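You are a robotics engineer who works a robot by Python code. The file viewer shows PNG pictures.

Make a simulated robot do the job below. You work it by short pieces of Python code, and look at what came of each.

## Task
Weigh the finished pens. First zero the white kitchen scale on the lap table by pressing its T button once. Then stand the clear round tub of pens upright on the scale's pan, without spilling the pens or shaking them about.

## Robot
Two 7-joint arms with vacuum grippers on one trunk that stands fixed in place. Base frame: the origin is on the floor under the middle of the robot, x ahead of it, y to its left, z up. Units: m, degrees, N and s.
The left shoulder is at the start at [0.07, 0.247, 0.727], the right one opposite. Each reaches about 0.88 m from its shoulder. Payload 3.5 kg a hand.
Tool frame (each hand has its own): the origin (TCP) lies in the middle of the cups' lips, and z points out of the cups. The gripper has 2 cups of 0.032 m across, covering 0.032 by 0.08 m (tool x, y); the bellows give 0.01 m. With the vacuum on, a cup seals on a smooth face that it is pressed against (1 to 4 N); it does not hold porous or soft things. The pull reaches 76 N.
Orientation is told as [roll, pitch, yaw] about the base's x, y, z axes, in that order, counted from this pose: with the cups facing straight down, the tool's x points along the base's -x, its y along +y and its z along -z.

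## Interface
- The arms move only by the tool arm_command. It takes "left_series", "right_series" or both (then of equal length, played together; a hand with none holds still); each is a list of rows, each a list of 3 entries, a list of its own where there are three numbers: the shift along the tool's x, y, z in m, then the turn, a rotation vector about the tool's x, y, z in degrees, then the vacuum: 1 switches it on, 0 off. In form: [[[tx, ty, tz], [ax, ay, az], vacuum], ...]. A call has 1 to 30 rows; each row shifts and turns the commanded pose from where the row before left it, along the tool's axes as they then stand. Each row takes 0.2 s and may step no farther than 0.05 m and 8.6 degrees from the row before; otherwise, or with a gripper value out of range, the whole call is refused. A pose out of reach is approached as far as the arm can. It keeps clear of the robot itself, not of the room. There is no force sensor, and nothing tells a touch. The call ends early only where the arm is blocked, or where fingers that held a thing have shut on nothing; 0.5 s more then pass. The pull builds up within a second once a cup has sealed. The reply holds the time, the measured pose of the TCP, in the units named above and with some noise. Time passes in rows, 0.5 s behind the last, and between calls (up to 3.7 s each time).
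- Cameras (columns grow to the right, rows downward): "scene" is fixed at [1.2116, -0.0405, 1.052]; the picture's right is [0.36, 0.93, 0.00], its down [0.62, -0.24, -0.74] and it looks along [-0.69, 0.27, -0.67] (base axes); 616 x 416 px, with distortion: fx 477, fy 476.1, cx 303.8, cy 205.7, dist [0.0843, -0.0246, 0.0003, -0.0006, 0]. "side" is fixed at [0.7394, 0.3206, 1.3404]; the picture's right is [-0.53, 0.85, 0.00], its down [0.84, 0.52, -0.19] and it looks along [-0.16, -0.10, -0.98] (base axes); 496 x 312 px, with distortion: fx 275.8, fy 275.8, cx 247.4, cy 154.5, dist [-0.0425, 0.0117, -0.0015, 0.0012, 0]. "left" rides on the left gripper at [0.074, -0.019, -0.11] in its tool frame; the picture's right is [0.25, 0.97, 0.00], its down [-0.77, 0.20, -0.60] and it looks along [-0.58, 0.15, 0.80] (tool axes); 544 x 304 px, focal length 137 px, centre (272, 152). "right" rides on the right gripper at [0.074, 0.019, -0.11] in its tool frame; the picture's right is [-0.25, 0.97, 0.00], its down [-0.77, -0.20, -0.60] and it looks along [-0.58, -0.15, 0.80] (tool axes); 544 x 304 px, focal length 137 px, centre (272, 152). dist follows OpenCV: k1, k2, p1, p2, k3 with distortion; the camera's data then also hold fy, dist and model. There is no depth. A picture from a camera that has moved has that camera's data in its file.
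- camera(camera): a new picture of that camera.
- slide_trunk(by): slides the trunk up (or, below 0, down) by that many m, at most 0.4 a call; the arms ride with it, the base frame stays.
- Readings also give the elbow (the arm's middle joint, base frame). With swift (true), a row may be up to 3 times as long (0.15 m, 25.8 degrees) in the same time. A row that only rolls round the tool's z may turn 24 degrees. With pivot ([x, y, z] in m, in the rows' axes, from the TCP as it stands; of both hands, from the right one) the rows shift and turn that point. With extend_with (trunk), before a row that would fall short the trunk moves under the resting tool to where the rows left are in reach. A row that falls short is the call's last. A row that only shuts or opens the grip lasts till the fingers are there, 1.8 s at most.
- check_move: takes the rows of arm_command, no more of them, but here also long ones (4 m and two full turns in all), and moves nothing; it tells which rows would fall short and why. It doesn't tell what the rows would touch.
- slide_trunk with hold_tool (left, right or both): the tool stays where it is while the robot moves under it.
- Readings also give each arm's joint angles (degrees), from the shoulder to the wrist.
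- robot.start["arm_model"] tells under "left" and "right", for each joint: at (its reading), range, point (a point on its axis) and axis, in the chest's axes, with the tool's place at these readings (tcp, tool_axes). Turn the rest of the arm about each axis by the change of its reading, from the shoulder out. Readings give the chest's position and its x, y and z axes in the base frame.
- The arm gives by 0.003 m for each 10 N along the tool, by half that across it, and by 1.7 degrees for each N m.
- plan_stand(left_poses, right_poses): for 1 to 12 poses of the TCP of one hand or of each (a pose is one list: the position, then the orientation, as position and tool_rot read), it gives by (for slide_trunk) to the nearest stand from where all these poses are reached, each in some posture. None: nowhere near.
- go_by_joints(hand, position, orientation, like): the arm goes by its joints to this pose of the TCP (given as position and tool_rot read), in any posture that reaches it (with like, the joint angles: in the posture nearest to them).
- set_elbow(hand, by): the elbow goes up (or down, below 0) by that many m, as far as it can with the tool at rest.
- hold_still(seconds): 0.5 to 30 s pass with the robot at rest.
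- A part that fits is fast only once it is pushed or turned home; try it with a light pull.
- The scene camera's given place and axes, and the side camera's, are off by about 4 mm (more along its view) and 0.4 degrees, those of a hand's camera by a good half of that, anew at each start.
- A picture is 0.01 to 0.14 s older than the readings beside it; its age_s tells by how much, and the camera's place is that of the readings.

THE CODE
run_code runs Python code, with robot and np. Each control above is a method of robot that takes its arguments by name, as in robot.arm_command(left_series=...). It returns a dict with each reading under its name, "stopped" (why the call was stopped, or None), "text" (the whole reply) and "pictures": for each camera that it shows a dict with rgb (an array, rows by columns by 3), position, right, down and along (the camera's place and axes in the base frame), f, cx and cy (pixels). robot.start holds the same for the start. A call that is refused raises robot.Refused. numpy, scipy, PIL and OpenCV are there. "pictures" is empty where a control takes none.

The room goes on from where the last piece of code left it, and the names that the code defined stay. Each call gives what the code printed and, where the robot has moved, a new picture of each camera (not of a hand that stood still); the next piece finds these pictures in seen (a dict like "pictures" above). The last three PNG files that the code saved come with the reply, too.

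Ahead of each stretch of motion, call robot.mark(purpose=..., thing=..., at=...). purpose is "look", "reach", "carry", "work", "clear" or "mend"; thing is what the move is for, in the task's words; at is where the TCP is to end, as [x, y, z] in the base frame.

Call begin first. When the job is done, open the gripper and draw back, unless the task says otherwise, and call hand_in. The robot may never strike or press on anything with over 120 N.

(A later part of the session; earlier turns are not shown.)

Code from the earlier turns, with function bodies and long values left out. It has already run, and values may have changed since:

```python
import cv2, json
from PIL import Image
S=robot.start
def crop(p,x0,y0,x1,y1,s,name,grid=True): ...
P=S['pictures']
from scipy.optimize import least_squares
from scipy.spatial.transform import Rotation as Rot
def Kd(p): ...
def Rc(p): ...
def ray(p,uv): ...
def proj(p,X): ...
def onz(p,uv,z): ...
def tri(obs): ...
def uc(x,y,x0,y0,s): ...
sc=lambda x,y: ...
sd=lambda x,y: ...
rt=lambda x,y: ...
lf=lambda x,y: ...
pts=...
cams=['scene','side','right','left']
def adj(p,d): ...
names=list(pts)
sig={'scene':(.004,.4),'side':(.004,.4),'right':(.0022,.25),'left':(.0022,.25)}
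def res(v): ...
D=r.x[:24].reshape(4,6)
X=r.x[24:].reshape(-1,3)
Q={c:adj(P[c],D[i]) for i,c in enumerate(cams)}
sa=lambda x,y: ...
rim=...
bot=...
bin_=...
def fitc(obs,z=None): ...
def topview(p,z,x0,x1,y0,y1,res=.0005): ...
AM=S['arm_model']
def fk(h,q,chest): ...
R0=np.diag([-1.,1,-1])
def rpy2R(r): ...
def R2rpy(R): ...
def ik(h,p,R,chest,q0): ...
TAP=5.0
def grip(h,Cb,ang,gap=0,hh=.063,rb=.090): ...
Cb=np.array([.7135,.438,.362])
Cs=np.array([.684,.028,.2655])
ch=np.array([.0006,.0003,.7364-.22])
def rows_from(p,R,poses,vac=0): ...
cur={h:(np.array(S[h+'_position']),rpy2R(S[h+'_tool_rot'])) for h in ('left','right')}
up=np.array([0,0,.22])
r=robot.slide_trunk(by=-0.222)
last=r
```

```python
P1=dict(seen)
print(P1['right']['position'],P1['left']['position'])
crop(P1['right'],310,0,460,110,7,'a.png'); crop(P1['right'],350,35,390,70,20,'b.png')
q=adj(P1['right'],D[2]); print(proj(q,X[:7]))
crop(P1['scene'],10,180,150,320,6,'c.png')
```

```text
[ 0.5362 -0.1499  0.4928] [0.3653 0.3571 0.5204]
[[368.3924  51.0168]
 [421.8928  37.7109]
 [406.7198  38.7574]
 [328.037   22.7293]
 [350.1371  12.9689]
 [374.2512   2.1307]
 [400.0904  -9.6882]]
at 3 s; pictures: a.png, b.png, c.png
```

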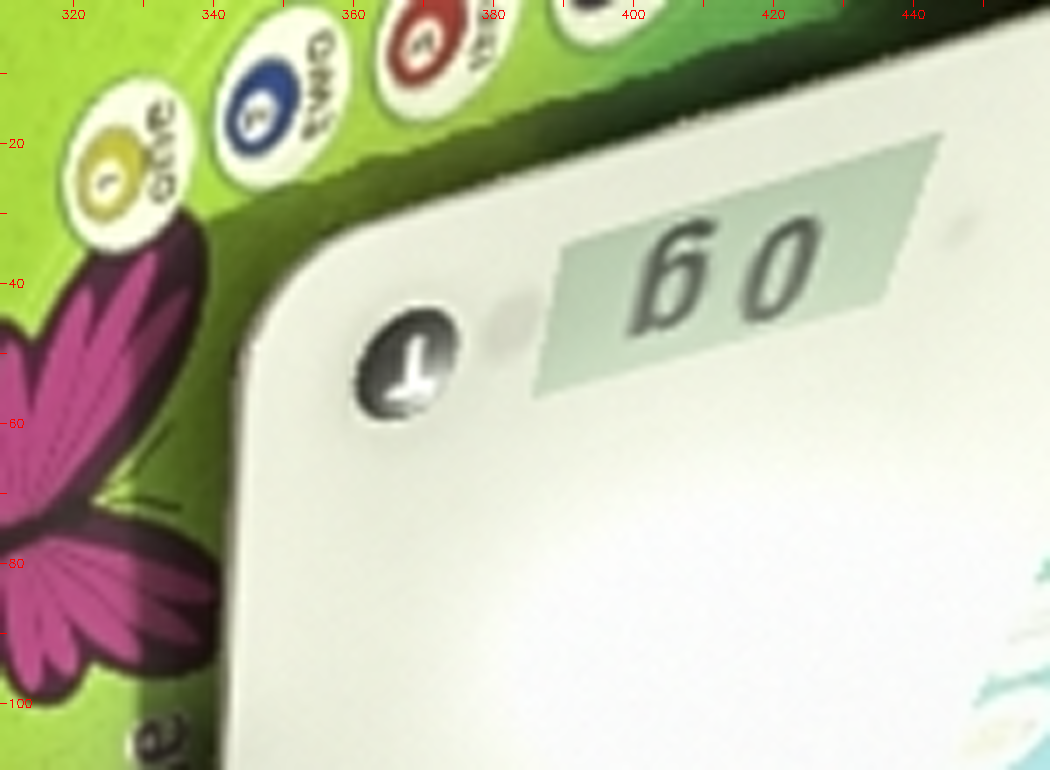

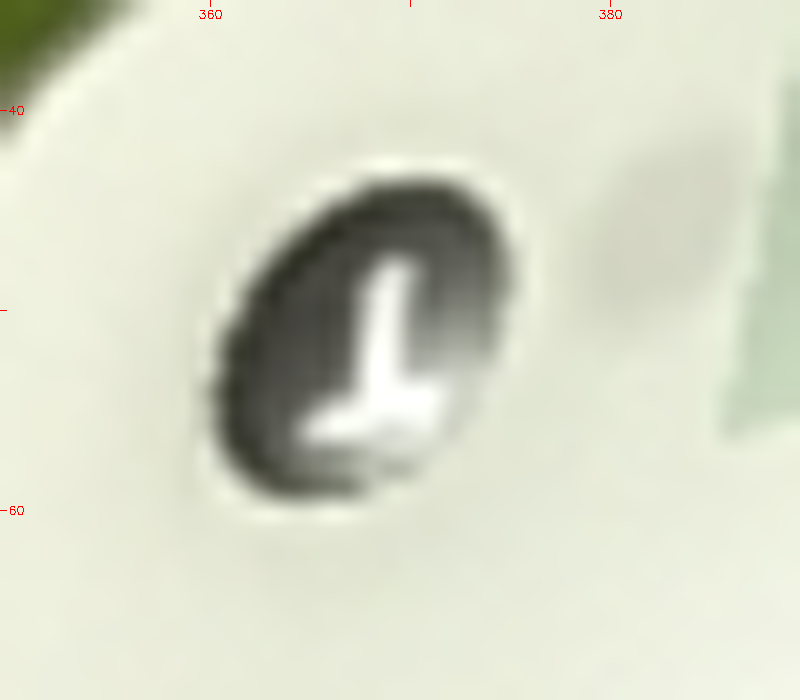

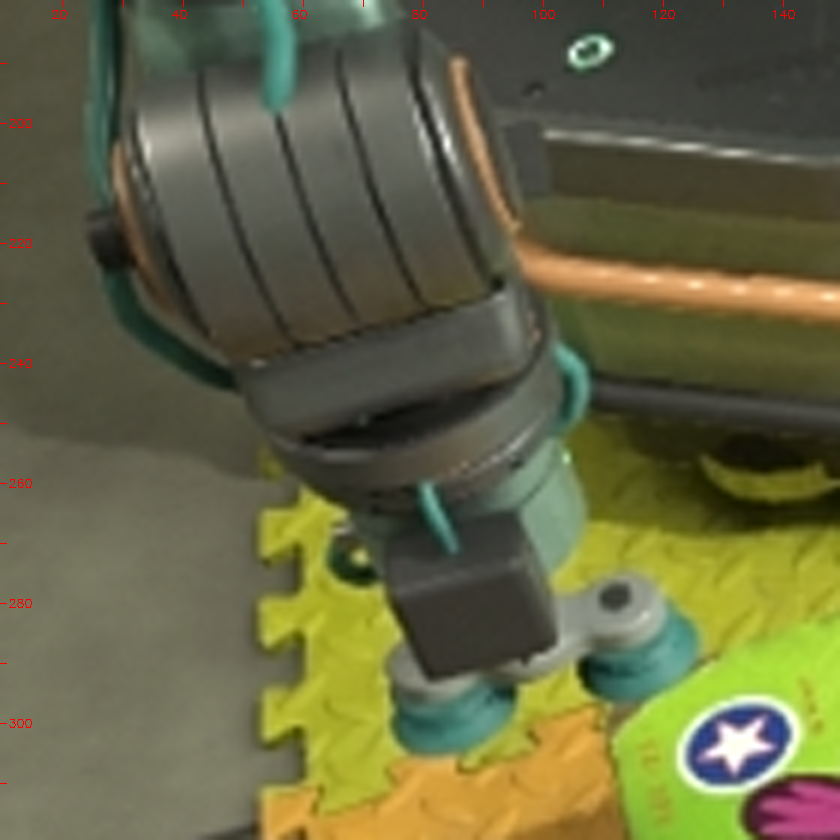

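```python
from scipy.interpolate import CubicSpline
def mj(s): return s*s*(3-2*s)
def slerp(Ra,Rb,s): return Ra@Rot.from_rotvec(Rot.from_matrix(Ra.T@Rb).as_rotvec()*s).as_matrix()
def bez(ps,s):
    ps=[np.array(p,float) for p in ps]
    while len(ps)>1: ps=[a*(1-s)+b*s for a,b in zip(ps,ps[1:])]
    return ps[0]
def path(a,b,n,via=(),rs=lambda s:s):
    return [(bez([a[0],*via,b[0]],mj(i/n)),slerp(a[1],b[1],rs(mj(i/n)))) for i in range(1,n+1)]
cur={'left':(np.array([.4375,.3764,.4100]),R0.copy()),'right':(np.array([.6120,-.1698,.3827]),R0.copy())}
log=[]
def mk(vac,**kw): return {h+'_series':rows_from(*cur[h],ps,vac[h] if isinstance(vac,dict) else vac) for h,ps in kw.items()}
def chk(vac=0,**kw):
    a=mk(vac,**kw)
    for k,v in a.items(): print(k,len(v),'max step',round(max(np.linalg.norm(x[0]) for x in v),4),round(max(np.linalg.norm(x[1]) for x in v),2))
    r=robot.check_move(**a); print(r['text']); return r['text'].startswith('every')
def go(vac=0,**kw):
    global last
    r=robot.arm_command(**mk(vac,**kw)); last=r; log.append(r); print(r['text'])
    for h,ps in kw.items():
        cur[h]=ps[-1]
        print(h,'err mm',((np.array(r[h+'_position'])-cur[h][0])*1000).round(1),'deg',Rot.from_matrix(rpy2R(r[h+'_tool_rot'])@cur[h][1].T).as_rotvec(degrees=True).round(2))
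    return r
Tb=np.array([.5732,-.0272,.266]); Rp=rpy2R([20,0,0]); tip=np.array([0,-.0385,0])
def press(g): return (Tb-Rp@tip-Rp[:,2]*g,Rp)
pp=path(cur['right'],press(.022),9,via=[[.58,-.04,.37]])
print(pp[-1][0])
if chk(right=pp):
    robot.mark(purpose="reach",thing="T button of the kitchen scale",at=pp[-1][0].tolist())
    go(right=pp)
```

```text
[0.5732 0.0015 0.2998]
right_series 9 max step 0.0339 3.32
every row is in reach
time_s: 6.1
left_position: [0.4373, 0.3768, 0.4088]
left_tool_rot: [0.0, 0.0, 0.0]
left_joint angles: [160.6, 7.0, -18.0, 120.2, 0.5, -39.3, -19.6]
left_elbow: [0.2144, 0.3001, 0.829]
right_position: [0.5737, 0.0015, 0.2993]
right_tool_rot: [19.9, -0.1, 0.0]
right_joint angles: [125.5, -2.1, 28.4, 88.9, 3.2, -33.2, 15.8]
right_elbow: [0.3725, -0.2194, 0.6924]
right joints allow a turn about the tool's z of: [190.0, -130.0]
trunk travel left (down, up): [-0.001, 0.839]
chest position: [0.0005, 0.0, 0.514]
chest axes: [[1.0, 0.0, -0.0002], [0.0, 1.0, -0.0001], [0.0002, 0.0001, 1.0]]
right err mm [ 0.5  0.  -0.5] deg [-0.1 -0.1 -0. ]
at 6 s; pictures: scene, right, side
```

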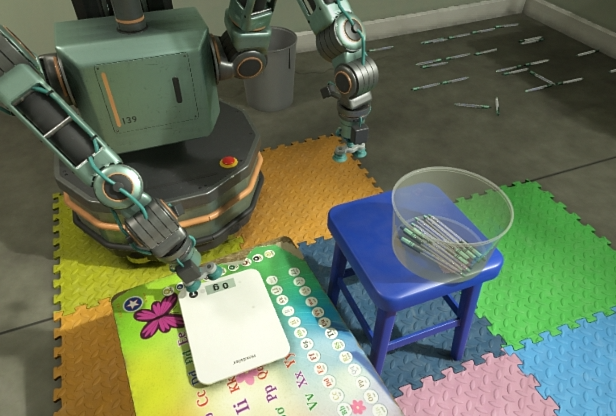

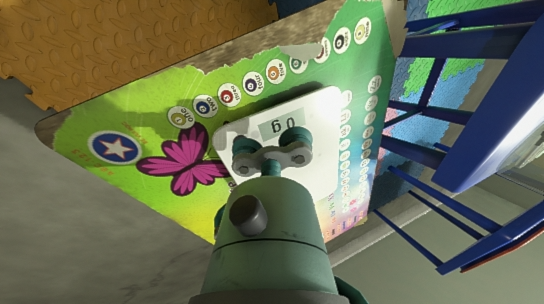

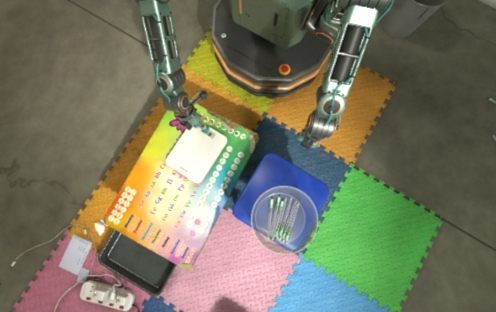

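```python
P2=dict(seen)
def cups(p,R):
    t=np.linspace(0,2*np.pi,40)
    return np.vstack([p+(R@np.array([.016*np.cos(t),s*.024+.016*np.sin(t),0*t])).T for s in(-1,1)])
def over(pic,cam,box,s,name,*sets):
    c=crop(pic,*box,s,name)
    for k,Xs in enumerate(sets):
        for u,v in proj(cam,Xs):
            if abs(u)<5000 and abs(v)<5000: cv2.circle(c,(int((u-box[0]+.5)*s),int((v-box[1]+.5)*s)),1,[(255,0,0),(255,0,255),(0,0,255),(255,255,0)][k%4],-1)
    Image.fromarray(c).save(name)
over(P2['right'],P2['right'],(200,80,350,190),7,'a.png',cups(*cur['right']),X)
over(P2['scene'],Q['scene'],(165,245,245,315),12,'b.png',cups(*cur['right']),X)
over(P2['right'],P2['right'],(150,10,390,140),5,'c.png',X)
```

```text
at 6 s; pictures: a.png, b.png, c.png
```

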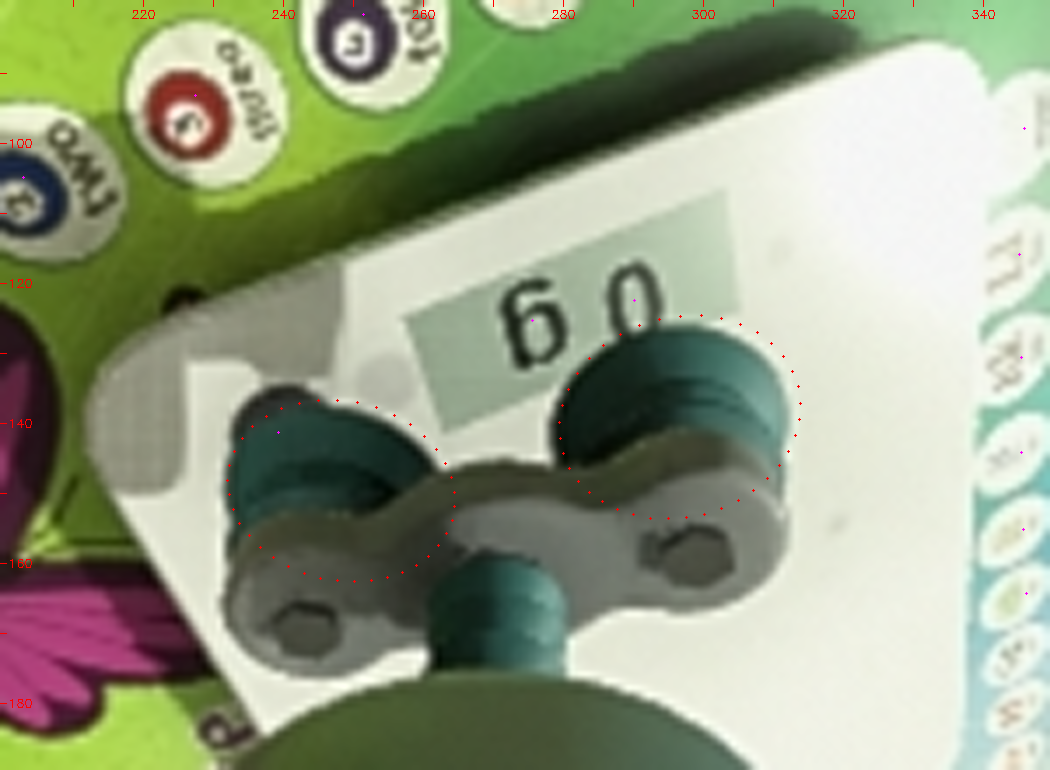

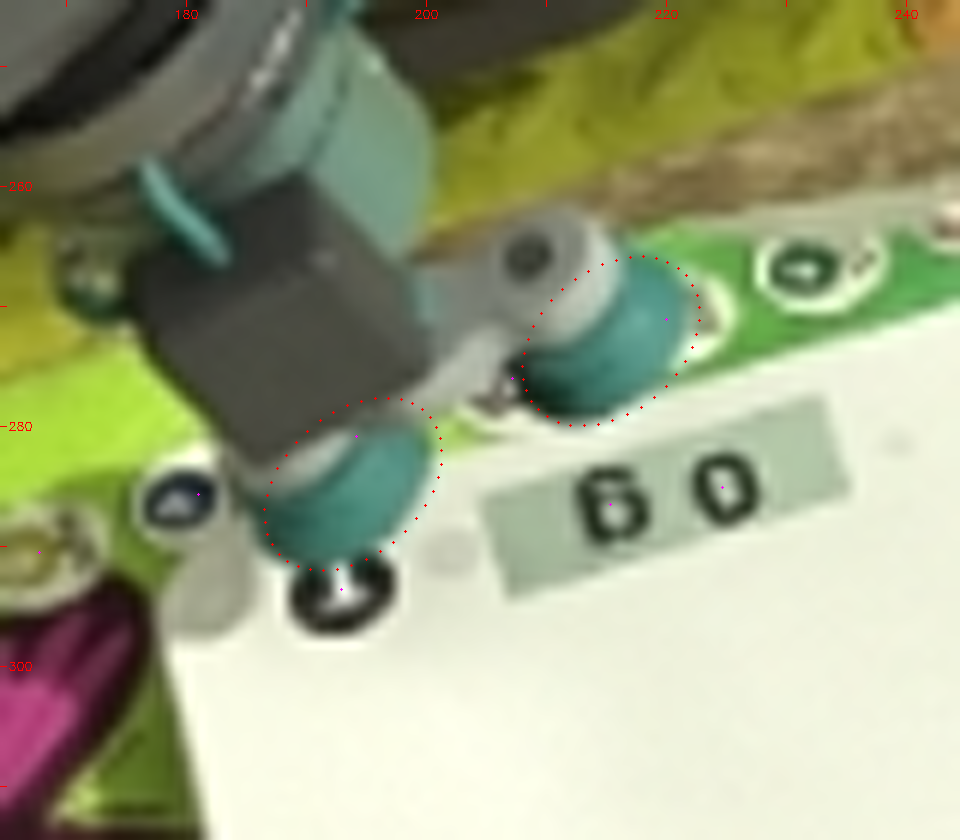

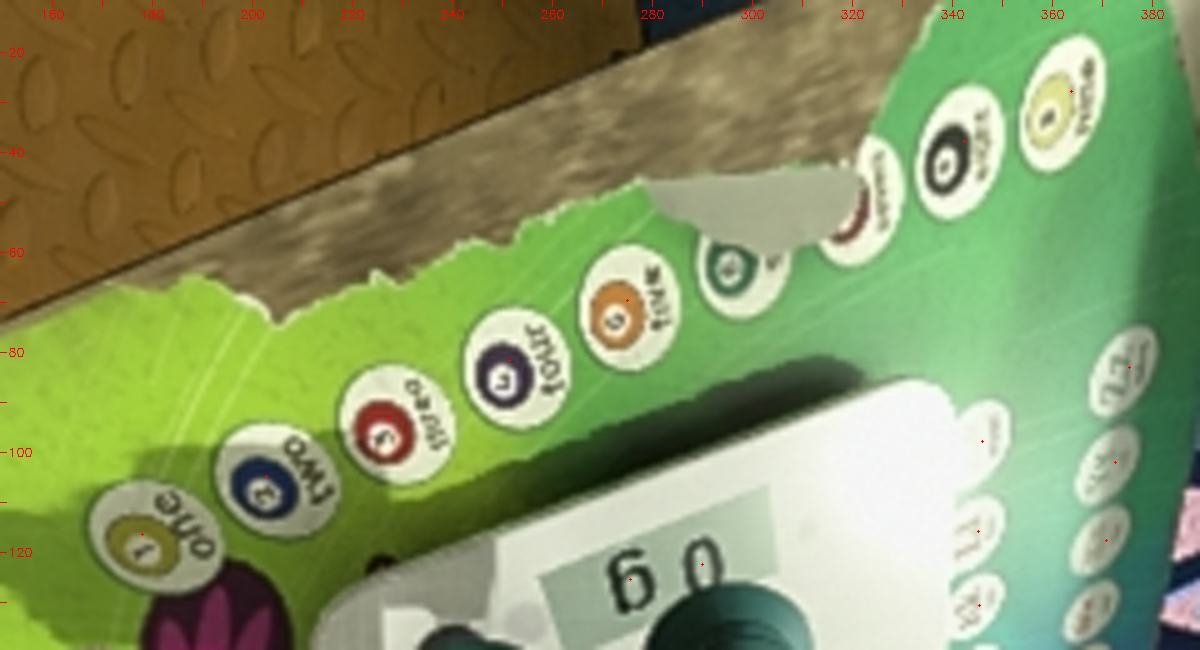

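```python
def adjc(p,d):  # mount error in camera axes
    q=dict(p); R=Rc(p); q['position']=np.array(p['position'])+R.T@d[:3]
    q['right'],q['down'],q['along']=Rot.from_rotvec(d[3:]).as_matrix().T@R; return q
obs=[]
for n in names:
    for c,uv in pts[n].items(): obs.append((n,c,P[c],uv,.35))
r1=lambda x,y:uc(x,y,310,0,7); r2=lambda x,y:uc(x,y,200,80,7); r2c=lambda x,y:uc(x,y,150,10,5); s2=lambda x,y:uc(x,y,165,245,12)
for n,uv in dict(T=r1(407,364),d0=r1(781,270),dg=r1(671,278),c1=r1(129,165),c2=r1(283,97),k1=r1(562,247),k2=r1(944,131),k3=r1(885,300),k4=r1(532,399)).items(): obs.append((n,'right',P1['right'],uv,.5))
for n,uv in dict(d0=r2(634,303),dg=r2(534,324),c1=r2c(156,536),c2=r2c(278,479),c3=r2c(398,424),c4=r2c(518,367),c5=r2c(631,307),c8=r2c(960,152),c9=r2c(1064,103),k1=r2(403,317),k2=r2(727,189),k4=r2(442,435),f1=r2c(1123,371),f2=r2c(1108,465),f3=r2c(1100,541)).items(): obs.append((n,'right',P2['right'],uv,.6))
for n,uv in dict(k1=s2(479,495),k2=s2(823,394),k3=s2(851,494),k4=s2(506,602)).items(): obs.append((n,'scene',P['scene'],uv,.3))
for n,uv in dict(k1=rt(428,288),k2=rt(603,237),k3=rt(595,320),k4=rt(430,367)).items(): obs.append((n,'right',P['right'],uv,.35))
pc,Rr=cur['right']
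fixed=[(pc+Rr@[0,.024,0],'scene',P['scene'],s2(602,337),.5),(pc+Rr@[0,-.024,0],'scene',P['scene'],s2(343,481),.5),
       (np.array([.4378,.3766-.024,.6315]),'scene',P['scene'],uc(264,636,320,0,10),.5),(np.array([.4378,.3766+.024,.6315]),'scene',P['scene'],uc(489,592,320,0,10),.5)]
nm=sorted({o[0] for o in obs})
Xi=np.array([tri([(o[2],o[3]) for o in obs if o[0]==n])[0] for n in nm])
def res2(v):
    Dd=dict(zip(cams,v[:24].reshape(4,6)));Xd=dict(zip(nm,v[24:].reshape(-1,3)));r=[]
    for n,c,p,uv,s in obs: r+=list((proj(adjc(p,Dd[c]),Xd[n])[0]-uv)/s)
    for x,c,p,uv,s in fixed: r+=list((proj(adjc(p,Dd[c]),x)[0]-uv)/s)
    for c in cams: r+=list(Dd[c][:3]/sig[c][0])+list(Dd[c][3:]/np.radians(sig[c][1]))
    for grp in ('cef','dkl'):
        zt=np.array([Xd[n][2] for n in nm if n[0] in grp]); r+=list((zt-zt.mean())/.0004)
    return np.array(r)
r=least_squares(res2,np.r_[np.zeros(24),Xi.ravel()],loss='soft_l1')
DC=dict(zip(cams,r.x[:24].reshape(4,6)));XD=dict(zip(nm,r.x[24:].reshape(-1,3)))
for c in cams: print(c,DC[c][:3],np.degrees(DC[c][3:]))
print(np.sqrt(np.mean(r.fun**2)),np.sqrt(np.diag(np.linalg.inv(r.jac.T@r.jac)))[24:27])
for n in ['T','k1','k2','k3','k4','logo','c1','e6']: print(n,XD[n])
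Q={c:adjc(P[c],DC[c]) for c in cams}
print('rim',fitc(rim));print('bot',fitc(bot));print('inner',fitc(bin_))
over(P2['right'],adjc(P2['right'],DC['right']),(200,80,350,190),7,'a.png',cups(*cur['right']),np.array(list(XD.values())))
```

```text
scene [-0.0026  0.0007  0.0071] [-0.4829  0.3896  0.1763]
side [ 0.0002  0.0009 -0.0004] [-0.0694 -0.0536  0.3099]
right [ 0.0009 -0.0015 -0.0024] [-0.3397 -0.3023  0.2596]
left [0.     0.0003 0.001 ] [-0.2926 -0.0109  0.1448]
0.7985655518521976 [0.0015 0.0008 0.0019]
T [ 0.5727 -0.0258  0.2647]
k1 [ 0.5615 -0.0007  0.2644]
k2 [0.5623 0.0591 0.2644]
k3 [0.5853 0.0585 0.2646]
k4 [ 0.5851 -0.0011  0.2645]
logo [0.7489 0.0289 0.2644]
c1 [ 0.5296 -0.0713  0.2461]
e6 [0.7244 0.1453 0.2461]
rim (array([0.7146, 0.4372, 0.1018, 0.4764]), np.float64(0.0022147439034152644))
bot (array([0.7158, 0.4367, 0.0905, 0.3649]), np.float64(0.0022636042105073084))
inner (array([0.7163, 0.4354, 0.0875, 0.363 ]), np.float64(0.0009204924052534785))
at 6 s; pictures: a.png
```

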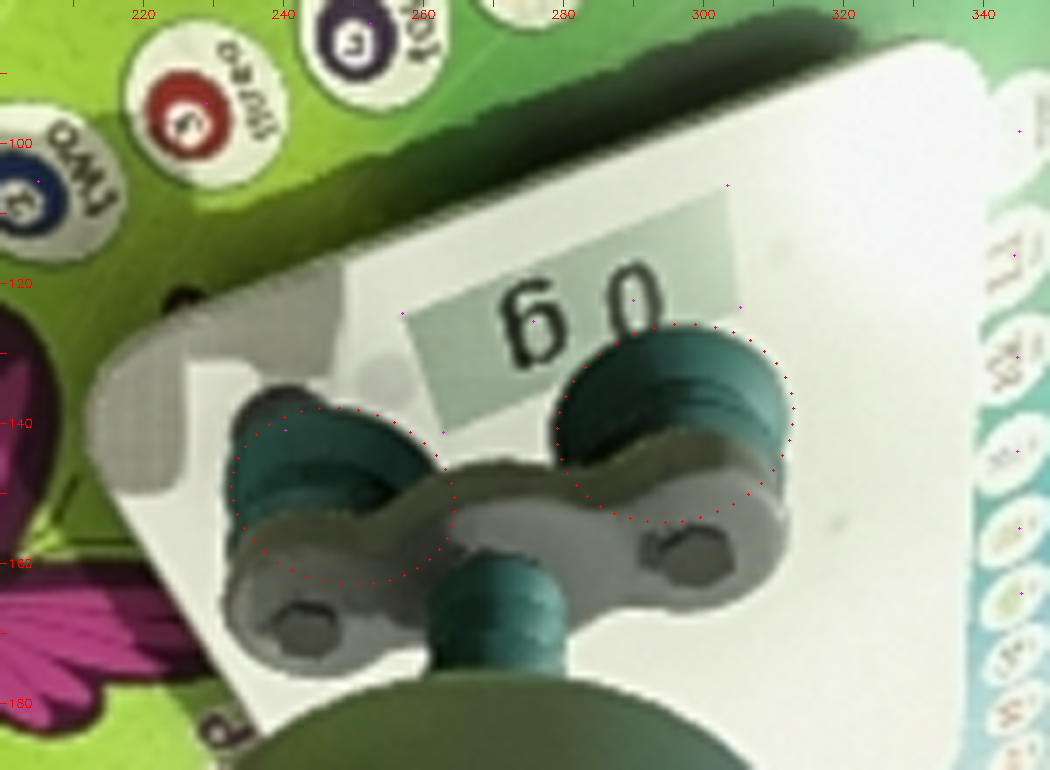

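```python
Tb=np.array([.5727,-.0258,.2648])
a=cur['right']
pp=[press(g) for g in (.017,.009,.003,-.001,-.0045,-.007)]
robot.mark(purpose="work",thing="T button of the kitchen scale",at=pp[-1][0].tolist())
r=go(right=pp)
P3={c:(r['pictures'][c] if c in r['pictures'] else robot.camera(camera=c)['pictures'][c]) for c in ('right','scene')}
over(P3['right'],adjc(P3['right'],DC['right']),(200,80,350,190),7,'a.png',cups(*cur['right']),np.array(list(XD.values())))
over(P3['scene'],Q['scene'],(165,245,245,315),12,'b.png',cups(*cur['right']),np.array(list(XD.values())))
```

```text
time_s: 7.6
left_position: [0.4373, 0.3768, 0.4088]
left_tool_rot: [0.0, 0.0, 0.0]
left_joint angles: [160.6, 7.0, -18.0, 120.2, 0.5, -39.3, -19.5]
left_elbow: [0.2144, 0.3001, 0.829]
right_position: [0.5727, 0.0142, 0.2706]
right_tool_rot: [19.8, 0.0, 0.0]
right_joint angles: [122.0, -4.0, 28.2, 87.3, 3.2, -30.9, 15.9]
right_elbow: [0.3857, -0.2061, 0.668]
right joints allow a turn about the tool's z of: [190.0, -120.0]
trunk travel left (down, up): [-0.001, 0.839]
chest position: [0.0005, 0.0, 0.514]
chest axes: [[1.0, 0.0, -0.0001], [0.0, 1.0, -0.0002], [0.0001, 0.0002, 1.0]]
right err mm [ 0.   1.4 -0.8] deg [-0.2  0.   0. ]
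at 8 s; pictures: scene, right, side, a.png, b.png
```

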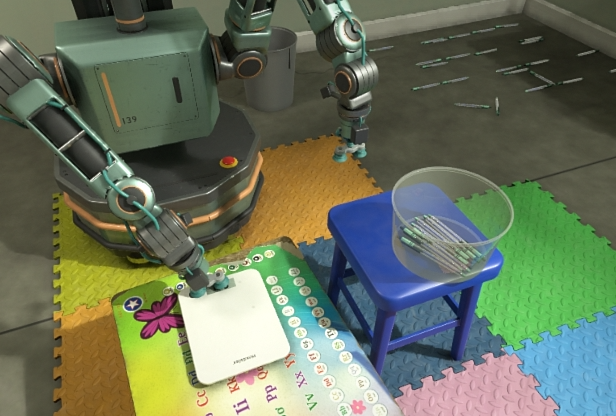

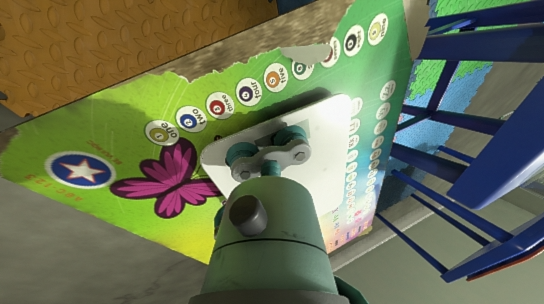

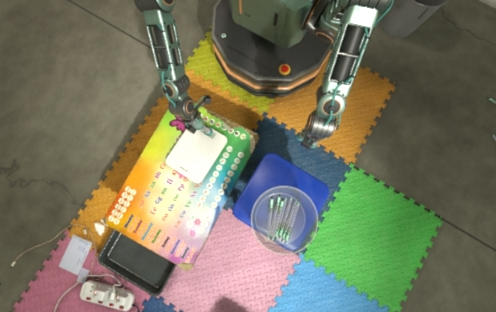

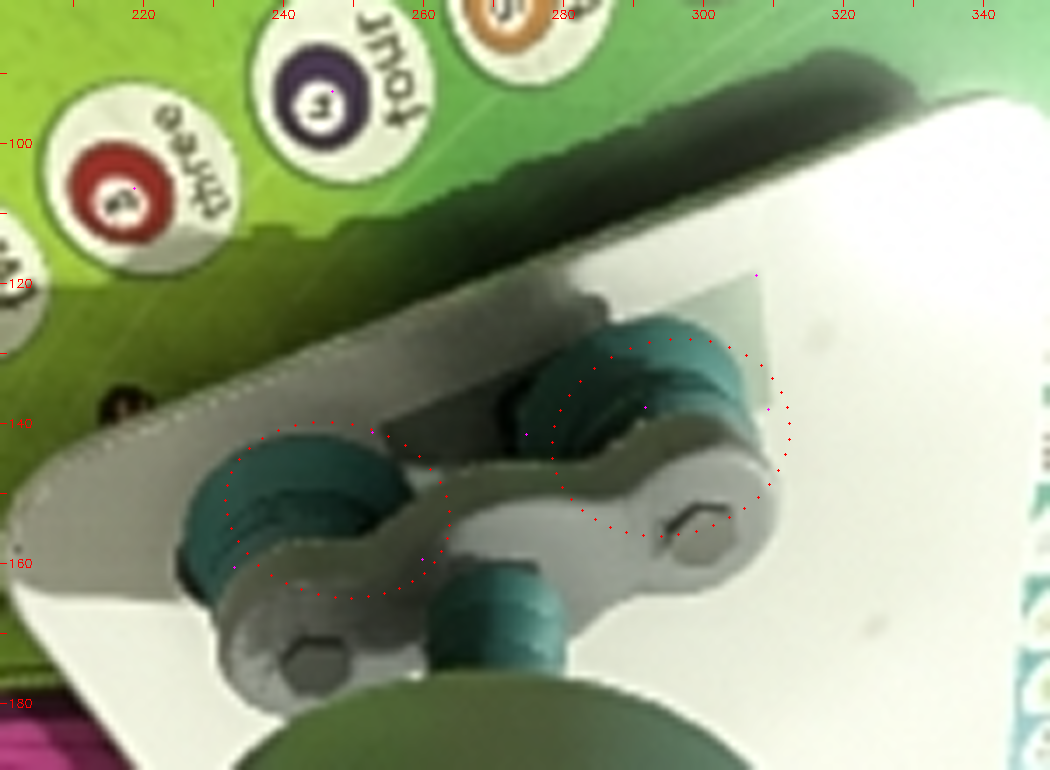

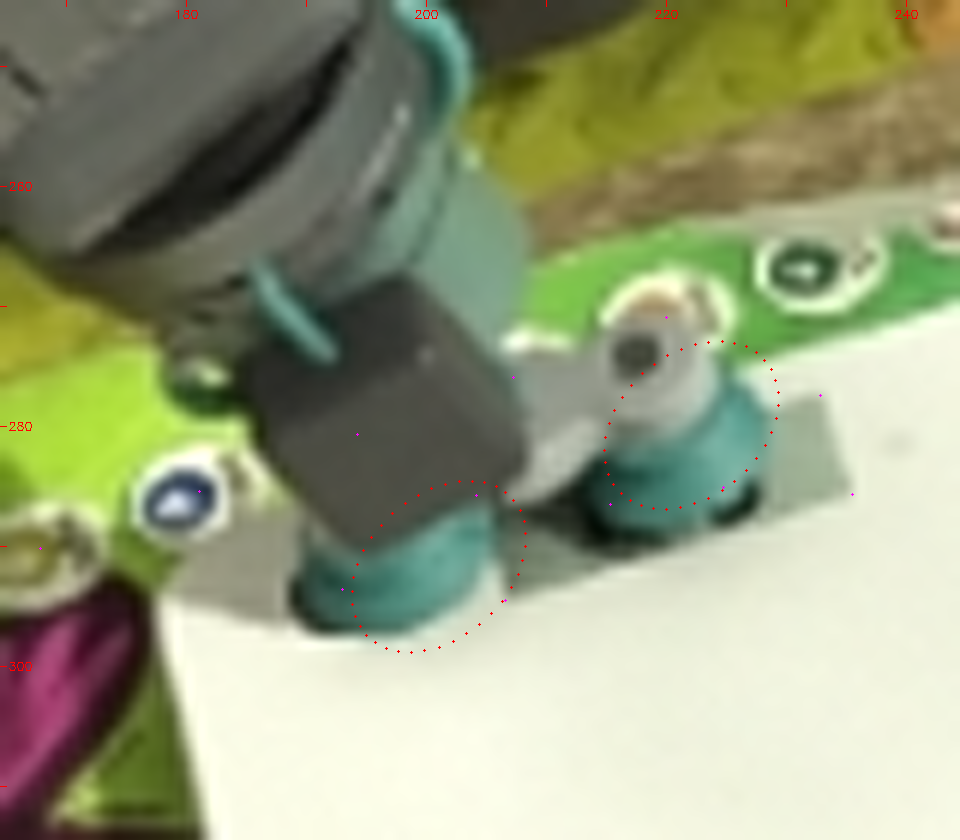

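```python
ims=[crop(p['right'],220,115,320,190,8,'t.png') for p in (P,P1,P2,P3)]
Image.fromarray(np.vstack([np.hstack(ims[:2]),np.hstack(ims[2:])])).save('a.png')
import os; os.remove('t.png')
print(DC['right'])
```

```text
[ 0.0009 -0.0015 -0.0024 -0.0059 -0.0053  0.0045]
at 8 s; pictures: a.png
```

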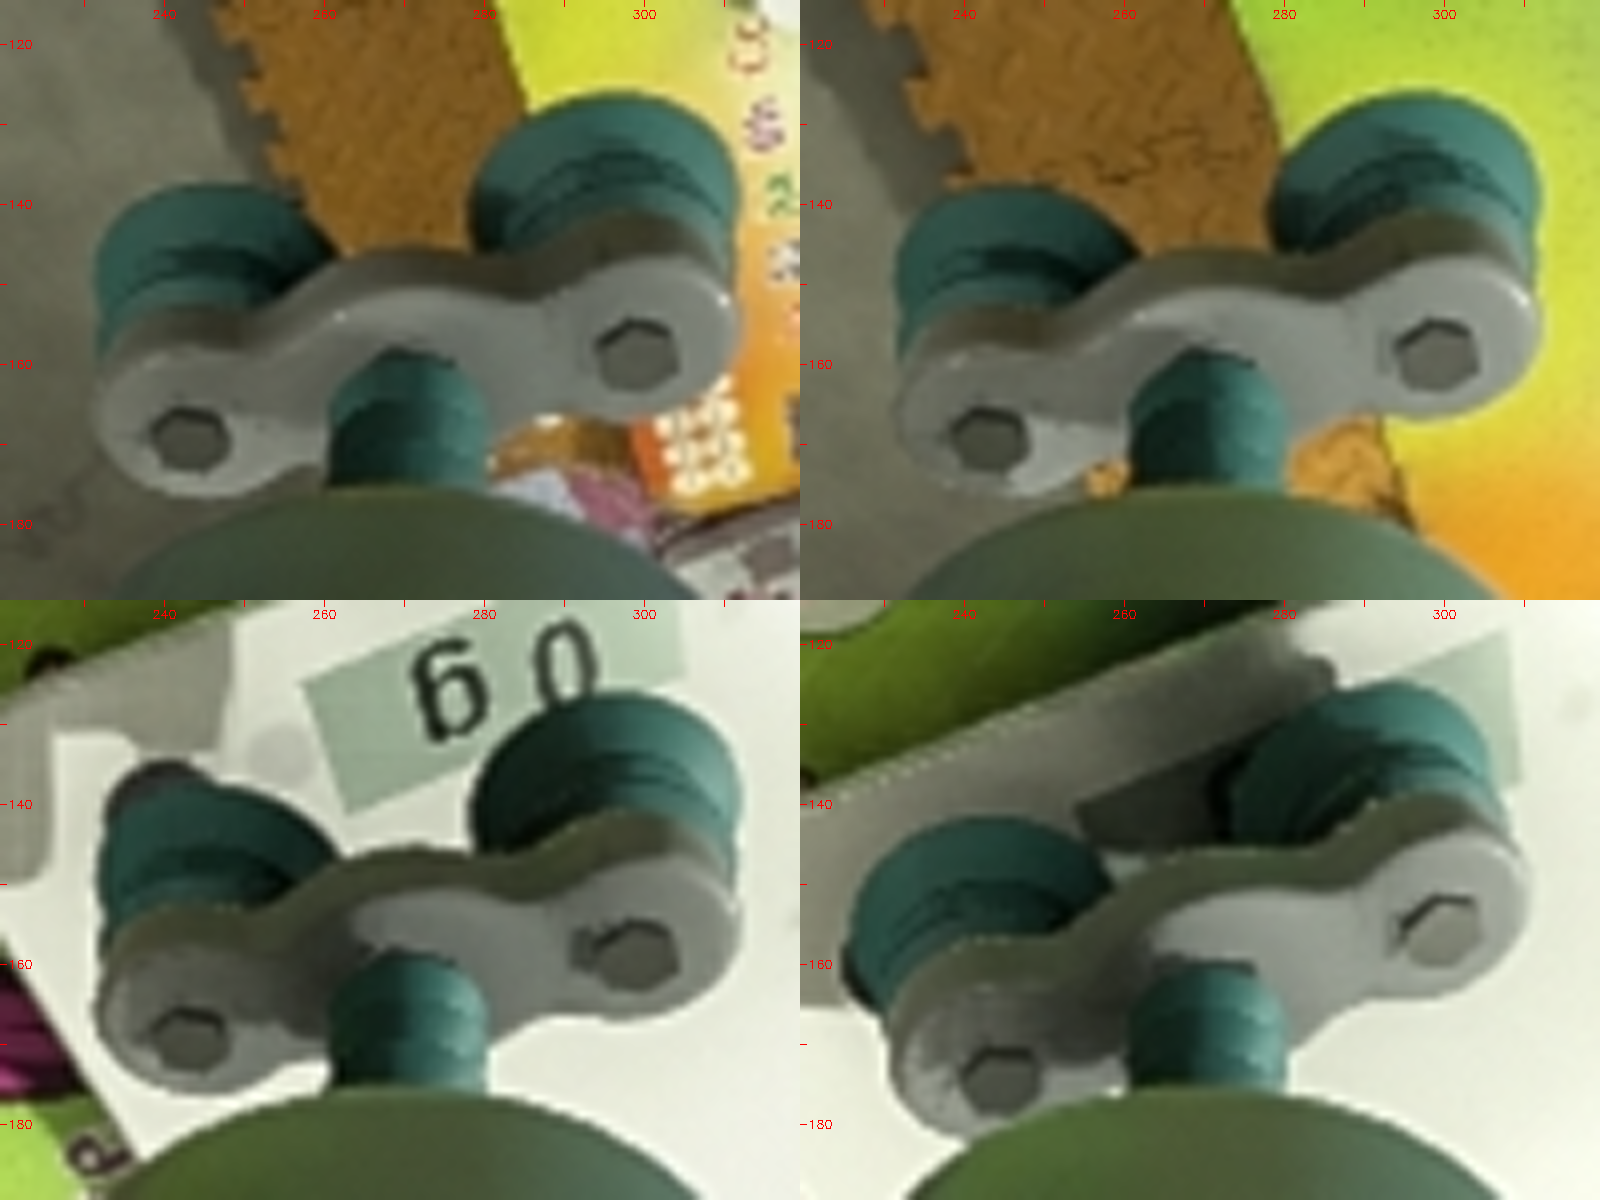

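```python
def toolcam(h):
    s=1 if h=='right' else -1
    pos=np.array([.0743,s*.0193,-.11])
    al=np.array([-.584,-s*.153,.797]);rt_=np.array([-s*.252,.9677,0]);dn=np.cross(al,rt_)
    return adjc(dict(position=pos,right=rt_,down=dn,along=al,f=137.3,cx=272.,cy=152.),DC[h])
tc=toolcam('right'); u8=lambda x,y:uc(x,y,220,115,8)
for z in (-.028,-.032,-.036): print(z,onz(tc,u8(192,440),z),onz(tc,u8(638,356),z))
def fitplate(tc,bolts0,bolts,lipL,lipR,zb=-.032,piv=None):
    B=np.array([onz(tc,b,zb) for b in bolts0]); t=np.linspace(0,2*np.pi,720)
    def f(v):
        R=Rot.from_rotvec([v[0],v[1],0],degrees=True).as_matrix();pv=np.array([0,0,v[3]/1000 if piv is None else piv])
        T=lambda X:(X-pv)@R.T+pv-[0,0,v[2]/1000]
        r=list((proj(tc,T(B))-np.array(bolts)).ravel())
        for s,L in((-1,lipL),(1,lipR)):
            uv=proj(tc,T(np.array([.016*np.cos(t),s*.024+.016*np.sin(t),0*t]).T)).astype(np.float32)
            r+=[cv2.pointPolygonTest(uv,tuple(map(float,l)),True) for l in L]
        return r
    r=least_squares(f,[1,1,1,-35],diff_step=1e-2);return r.x,np.round(r.fun,2)
b0=[u8(192,440),u8(638,356)]
print(fitplate(tc,b0,b0,[u8(97,270),u8(130,207),u8(205,184),u8(290,208),u8(335,250)],[u8(469,215),u8(510,135),u8(620,92),u8(710,130),u8(741,195)],piv=-.035))
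print(fitplate(tc,b0,[u8(202,480),u8(640,334)],[u8(51,325),u8(90,248),u8(185,216),u8(270,240),u8(312,285)],[u8(428,205),u8(480,122),u8(585,82),u8(660,112),u8(688,160)]))
```

```text
-0.028 [ 0.0034 -0.0239 -0.028 ] [ 0.0029  0.0233 -0.028 ]
-0.032 [ 0.0069 -0.0218 -0.032 ] [ 0.0064  0.0231 -0.032 ]
-0.036 [ 0.0104 -0.0196 -0.036 ] [ 0.01   0.023 -0.036]
(array([  0.9577,   3.3076,  -0.063 , -35.    ]), array([-0.27,  0.5 , -0.11, -0.22, -0.17, -0.86, -0.64,  0.18,  0.56, -0.17,  0.32,  0.35,  0.8 , -0.43]))
(array([ 11.0206,   5.3883,   0.594 , -27.0037]), array([-0.34,  0.11, -0.11,  0.08, -0.12, -0.3 , -0.23,  0.22,  0.1 , -0.47,  0.11,  0.17,  0.3 , -0.62]))
at 8 s; pictures: none, as the robot has not moved
```

```python
pp=[press(g) for g in (-.010,-.012)]
robot.mark(purpose="work",thing="T button of the kitchen scale",at=pp[-1][0].tolist())
r=go(right=pp)
P4={c:(r['pictures'][c] if c in r['pictures'] else robot.camera(camera=c)['pictures'][c]) for c in ('right','scene')}
ims=[crop(p['right'],220,115,320,190,8,'a.png') for p in (P3,P4)]
Image.fromarray(np.hstack(ims)).save('a.png')
over(P4['scene'],Q['scene'],(165,245,245,315),12,'b.png',cups(*cur['right']),np.array(list(XD.values())))
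```

```text
time_s: 8.2
left_position: [0.4373, 0.3768, 0.4089]
left_tool_rot: [0.0, 0.0, 0.0]
left_joint angles: [160.6, 7.0, -18.0, 120.2, 0.5, -39.2, -19.6]
left_elbow: [0.2144, 0.3001, 0.829]
right_position: [0.5723, 0.0146, 0.267]
right_tool_rot: [19.8, -0.1, 0.0]
right_joint angles: [121.5, -4.2, 28.1, 87.0, 3.3, -30.6, 15.9]
right_elbow: [0.3889, -0.2048, 0.6662]
right joints allow a turn about the tool's z of: [190.0, -120.0]
trunk travel left (down, up): [-0.001, 0.839]
chest position: [0.0004, 0.0, 0.514]
chest axes: [[1.0, -0.0001, 0.0001], [0.0001, 1.0, -0.0001], [-0.0001, 0.0001, 1.0]]
right err mm [-0.4  0.1  0.3] deg [-0.2 -0.1 -0. ]
at 8 s; pictures: scene, right, side, a.png, b.png
```

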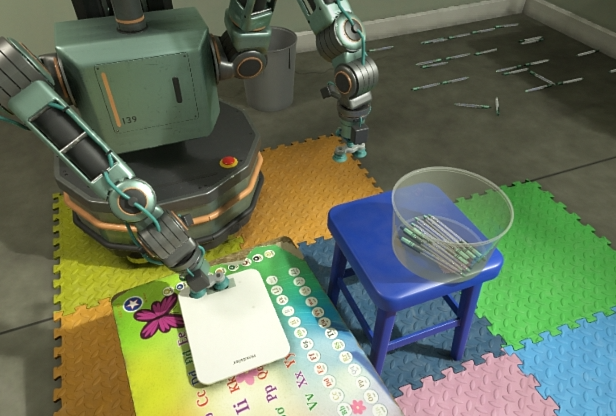

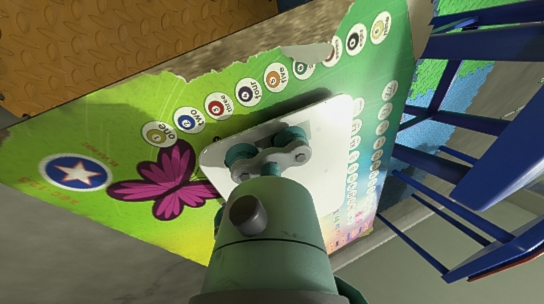

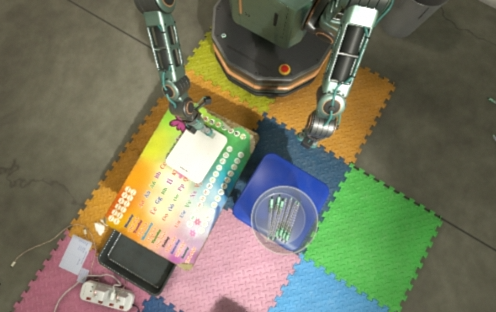

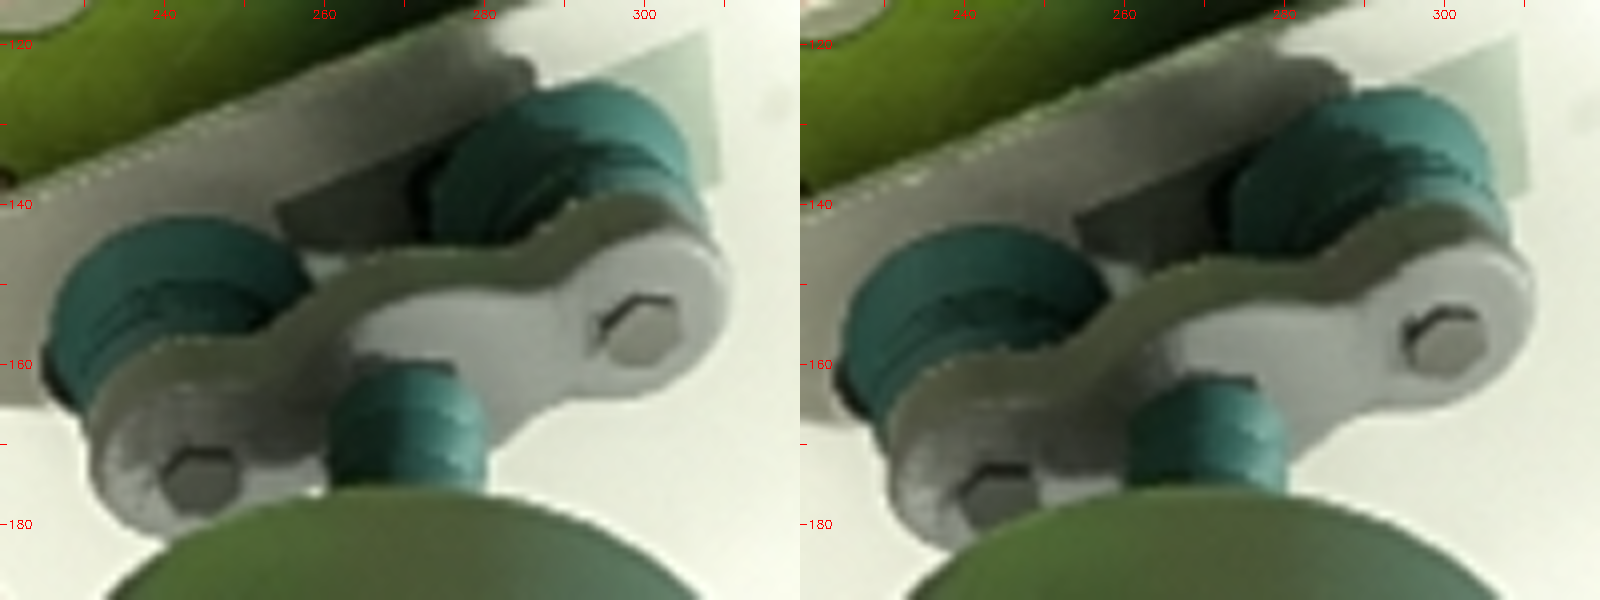

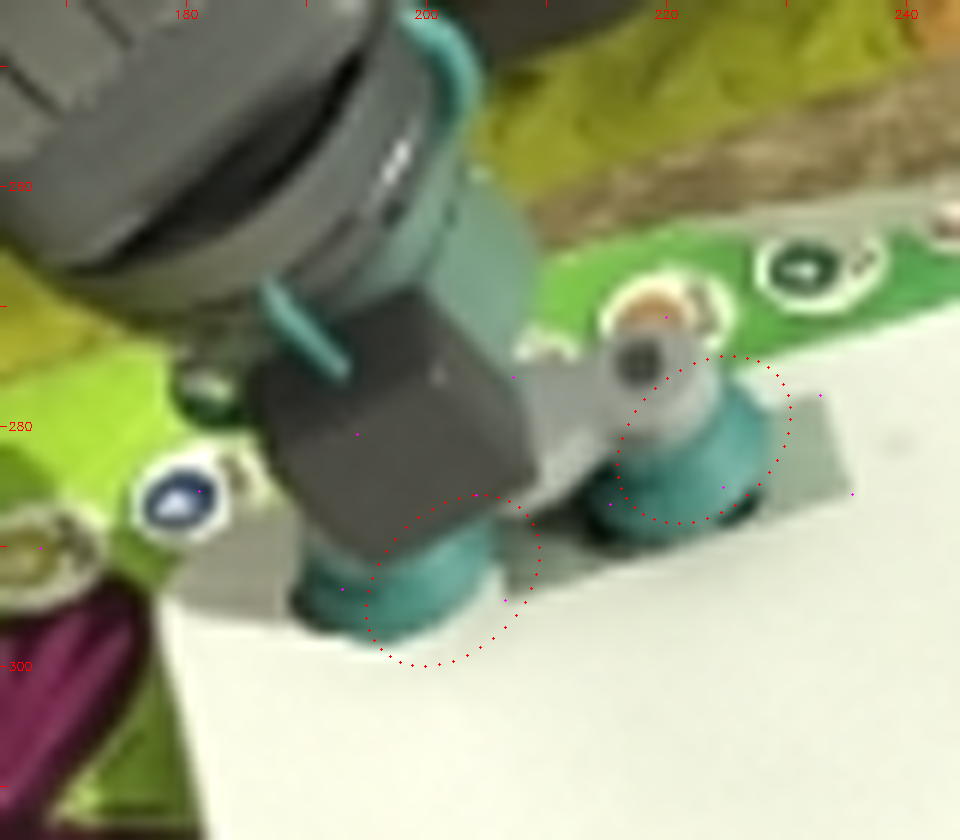

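```python
print(fitplate(tc,b0,[u8(200,496),u8(645,345)],[u8(41,335),u8(82,257),u8(185,225),u8(270,252),u8(311,298)],[u8(429,212),u8(485,128),u8(592,88),u8(668,120),u8(692,165)]))
for r_ in log: print(fk('right',r_['right_joint angles'],np.array(r_['chest position']))[0],r_['right_position'])
def relpose(pa,pb,z,mask):
    ga=cv2.cvtColor(pa['rgb'],cv2.COLOR_RGB2GRAY);gb=cv2.cvtColor(pb['rgb'],cv2.COLOR_RGB2GRAY)
    f=cv2.goodFeaturesToTrack(ga,300,.02,4,mask=mask)
    g,st,_=cv2.calcOpticalFlowPyrLK(ga,gb,f,None,winSize=(11,11),maxLevel=2)
    f=f[st[:,0]==1,0];g=g[st[:,0]==1,0]; ca=adjc(pa,DC['right'])
    W=np.array([onz(ca,u,z) for u in f])
    r=least_squares(lambda d:(proj(adj(ca,d),W)-g).ravel(),np.zeros(6),loss='soft_l1',f_scale=.2)
    return r.x[:3]*1000,np.degrees(r.x[3:]),np.median(np.abs(r.fun)),len(f)
m=np.zeros((304,544),np.uint8);cv2.fillPoly(m,[np.array([[20,160],[200,75],[380,5],[400,60],[375,200],[350,200],[362,85],[320,80],[190,140],[200,215],[60,200]])],255)
print(relpose(P3['right'],P4['right'],.246,m))
ims=[crop(p['scene'],170,260,250,310,10,'a.png') for p in (P,P2,P3,P4)]
Image.fromarray(np.vstack([np.hstack(ims[:2]),np.hstack(ims[2:])])).save('a.png')
```

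```text
(array([ 11.1487,   6.2208,   2.5645, -26.7251]), array([-0.36,  0.25, -0.23,  0.42, -0.62, -0.53, -0.2 ,  0.45,  0.19, -0.26,  0.45,  0.2 ,  0.01, -0.82]))
[0.574  0.0018 0.2885] [0.5737, 0.0015, 0.2993]
[0.573  0.0132 0.2597] [0.5727, 0.0142, 0.2706]
[0.5737 0.0136 0.2557] [0.5723, 0.0146, 0.267]
(array([ 0.3838,  1.0074, -3.3064]), array([-0.0685, -0.0586, -0.0603]), np.float64(0.0546591116350541), 250)
at 8 s; pictures: a.png
```

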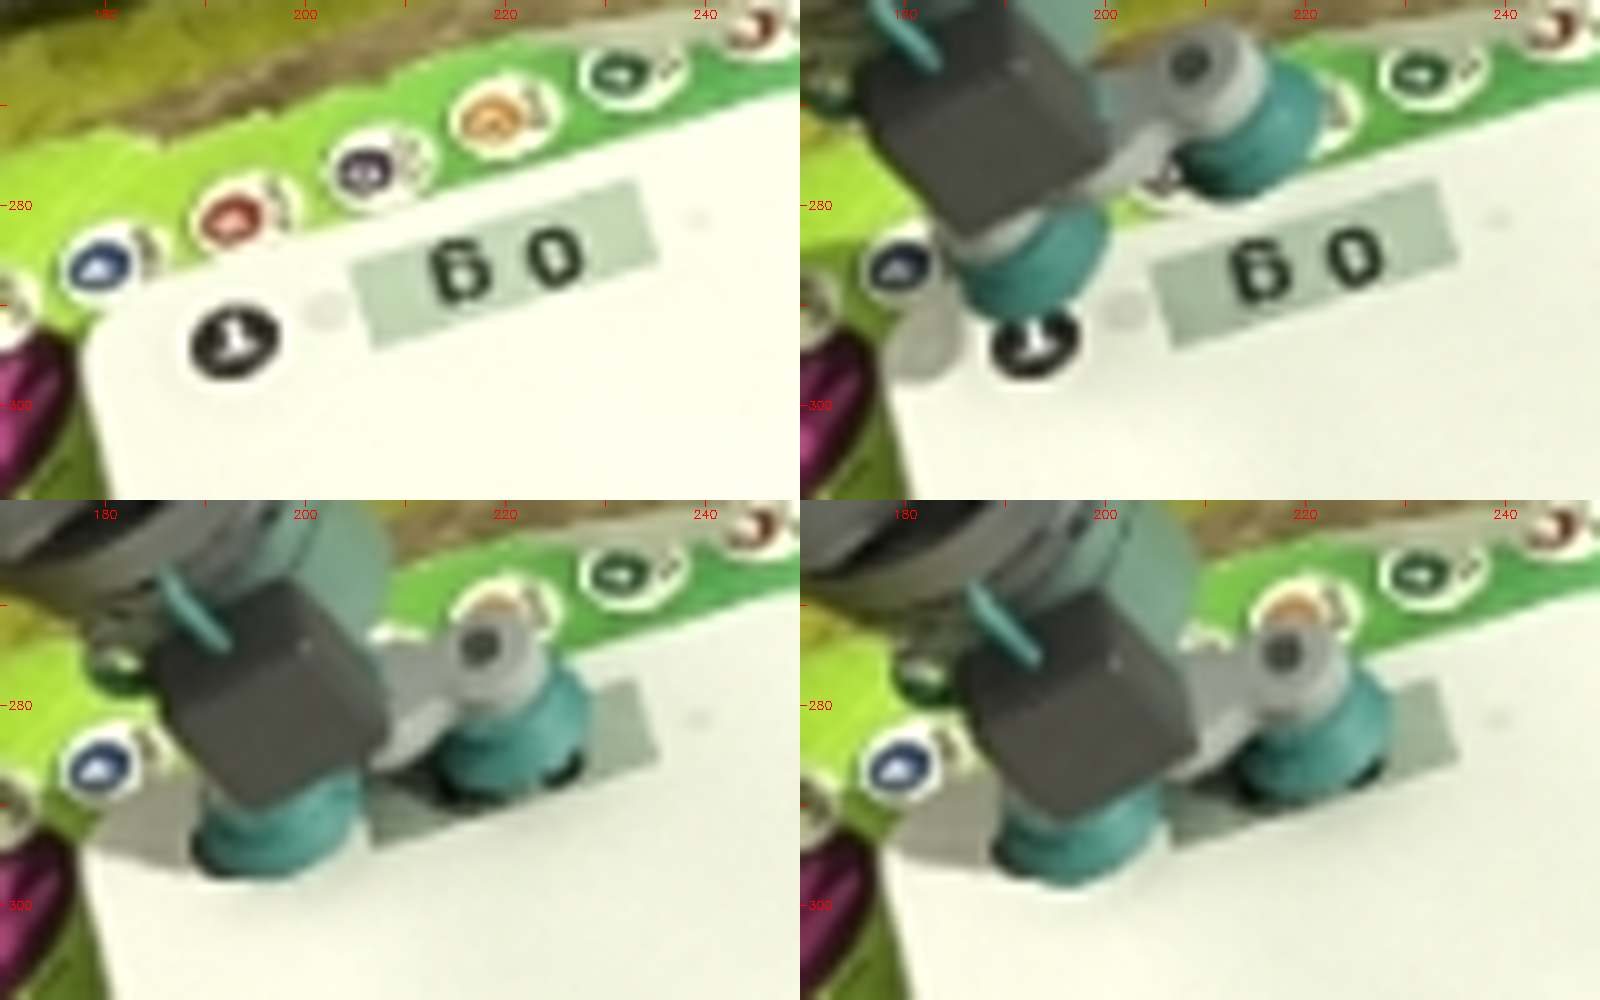

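```python
Cb=np.array([.7150,.4367,.362]); Cs=np.array([.684,.029,.2645])
def nv(a): return np.array([np.cos(np.radians(a)),np.sin(np.radians(a)),0])
def back_rad(C,ang,gap=0,z=.432,lean=8):
    n=nv(ang);l=np.radians(lean)
    zt=n*np.sin(l)-np.array([0,0,np.cos(l)]); y=-n*np.cos(l)-np.array([0,0,np.sin(l)])
    R=np.column_stack([np.cross(y,zt),y,zt]); w=np.array([C[0],C[1],z])+n*(.094-gap)
    return w+y*.04,R
def back_tan(C,ang,gap=0,z=.432,lean=8):
    n=nv(ang);l=np.radians(lean)
    zt=n*np.sin(l)-np.array([0,0,np.cos(l)]); x=n*np.cos(l)+np.array([0,0,np.sin(l)])
    R=np.column_stack([x,np.cross(zt,x),zt])
    return np.array([C[0],C[1],z])+n*(np.sqrt(.078**2-.024**2)-gap),R
A=245;C1=Cb+nv(A)*.04
for f in (back_rad,back_tan):
    l0=f(Cb,A,.012)
    L=[(cur['left'][0]+[0.02,0,.08],R0),(np.array([.56,.38,.53]),slerp(R0,l0[1],.5)),(l0[0]+[0,0,.09],l0[1]),l0]+[f(C1,A,g) for g in (.04,.03,.02,.01,.005,0,-.005,-.01,-.015)]
    g0=grip('right',C1,A,0,.065)
    Rr=[press(.03),(np.array([.59,.12,.40]),slerp(Rp,g0[1],.5)),grip('right',C1,A,.04,.065)]+[g0]*10
    print(f.__name__);chk(left=L,right=Rr)
```

```text
back_rad
left_series 13 max step 0.139 13.11
right_series 13 max step 0.1673 39.24
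every row is in reach
back_tan
left_series 13 max step 0.129 32.72
right_series 13 max step 0.1673 39.24
every row is in reach
at 8 s; pictures: scene, side
```

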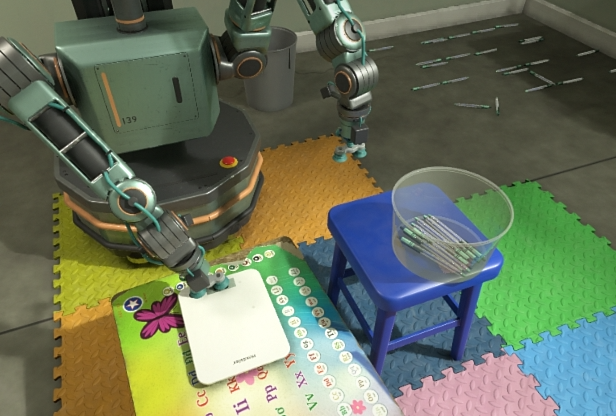

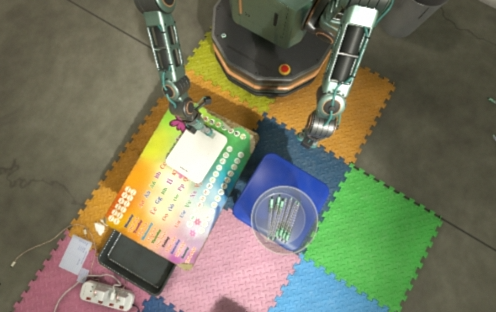

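```python
pp=[press(g) for g in (.000,.018,.028)]
robot.mark(purpose="clear",thing="T button of the kitchen scale",at=pp[-1][0].tolist())
r=go(right=pp)
def pics(r,cs): return {c:(r['pictures'][c] if c in r['pictures'] else robot.camera(camera=c)['pictures'][c]) for c in cs}
P5=pics(r,('right','scene'))
crop(P5['right'],200,80,350,190,7,'a.png');crop(P5['scene'],165,245,245,315,12,'b.png')
```

```text
time_s: 9.3
left_position: [0.4373, 0.3768, 0.4088]
left_tool_rot: [0.0, 0.0, 0.0]
left_joint angles: [160.6, 7.0, -18.0, 120.2, 0.5, -39.3, -19.6]
left_elbow: [0.2144, 0.3001, 0.829]
right_position: [0.5724, -0.0002, 0.3041]
right_tool_rot: [19.9, -0.1, 0.0]
right_joint angles: [126.2, -1.9, 28.5, 89.4, 3.2, -33.4, 16.0]
right_elbow: [0.3771, -0.2184, 0.6949]
right joints allow a turn about the tool's z of: [190.0, -130.0]
trunk travel left (down, up): [-0.001, 0.839]
chest position: [0.0005, 0.0, 0.514]
chest axes: [[1.0, 0.0, -0.0002], [0.0, 1.0, -0.0001], [0.0002, 0.0001, 1.0]]
right err mm [-0.3 -1.  -0.2] deg [-0.1 -0.1 -0. ]
at 9 s; pictures: scene, right, side, a.png, b.png
```

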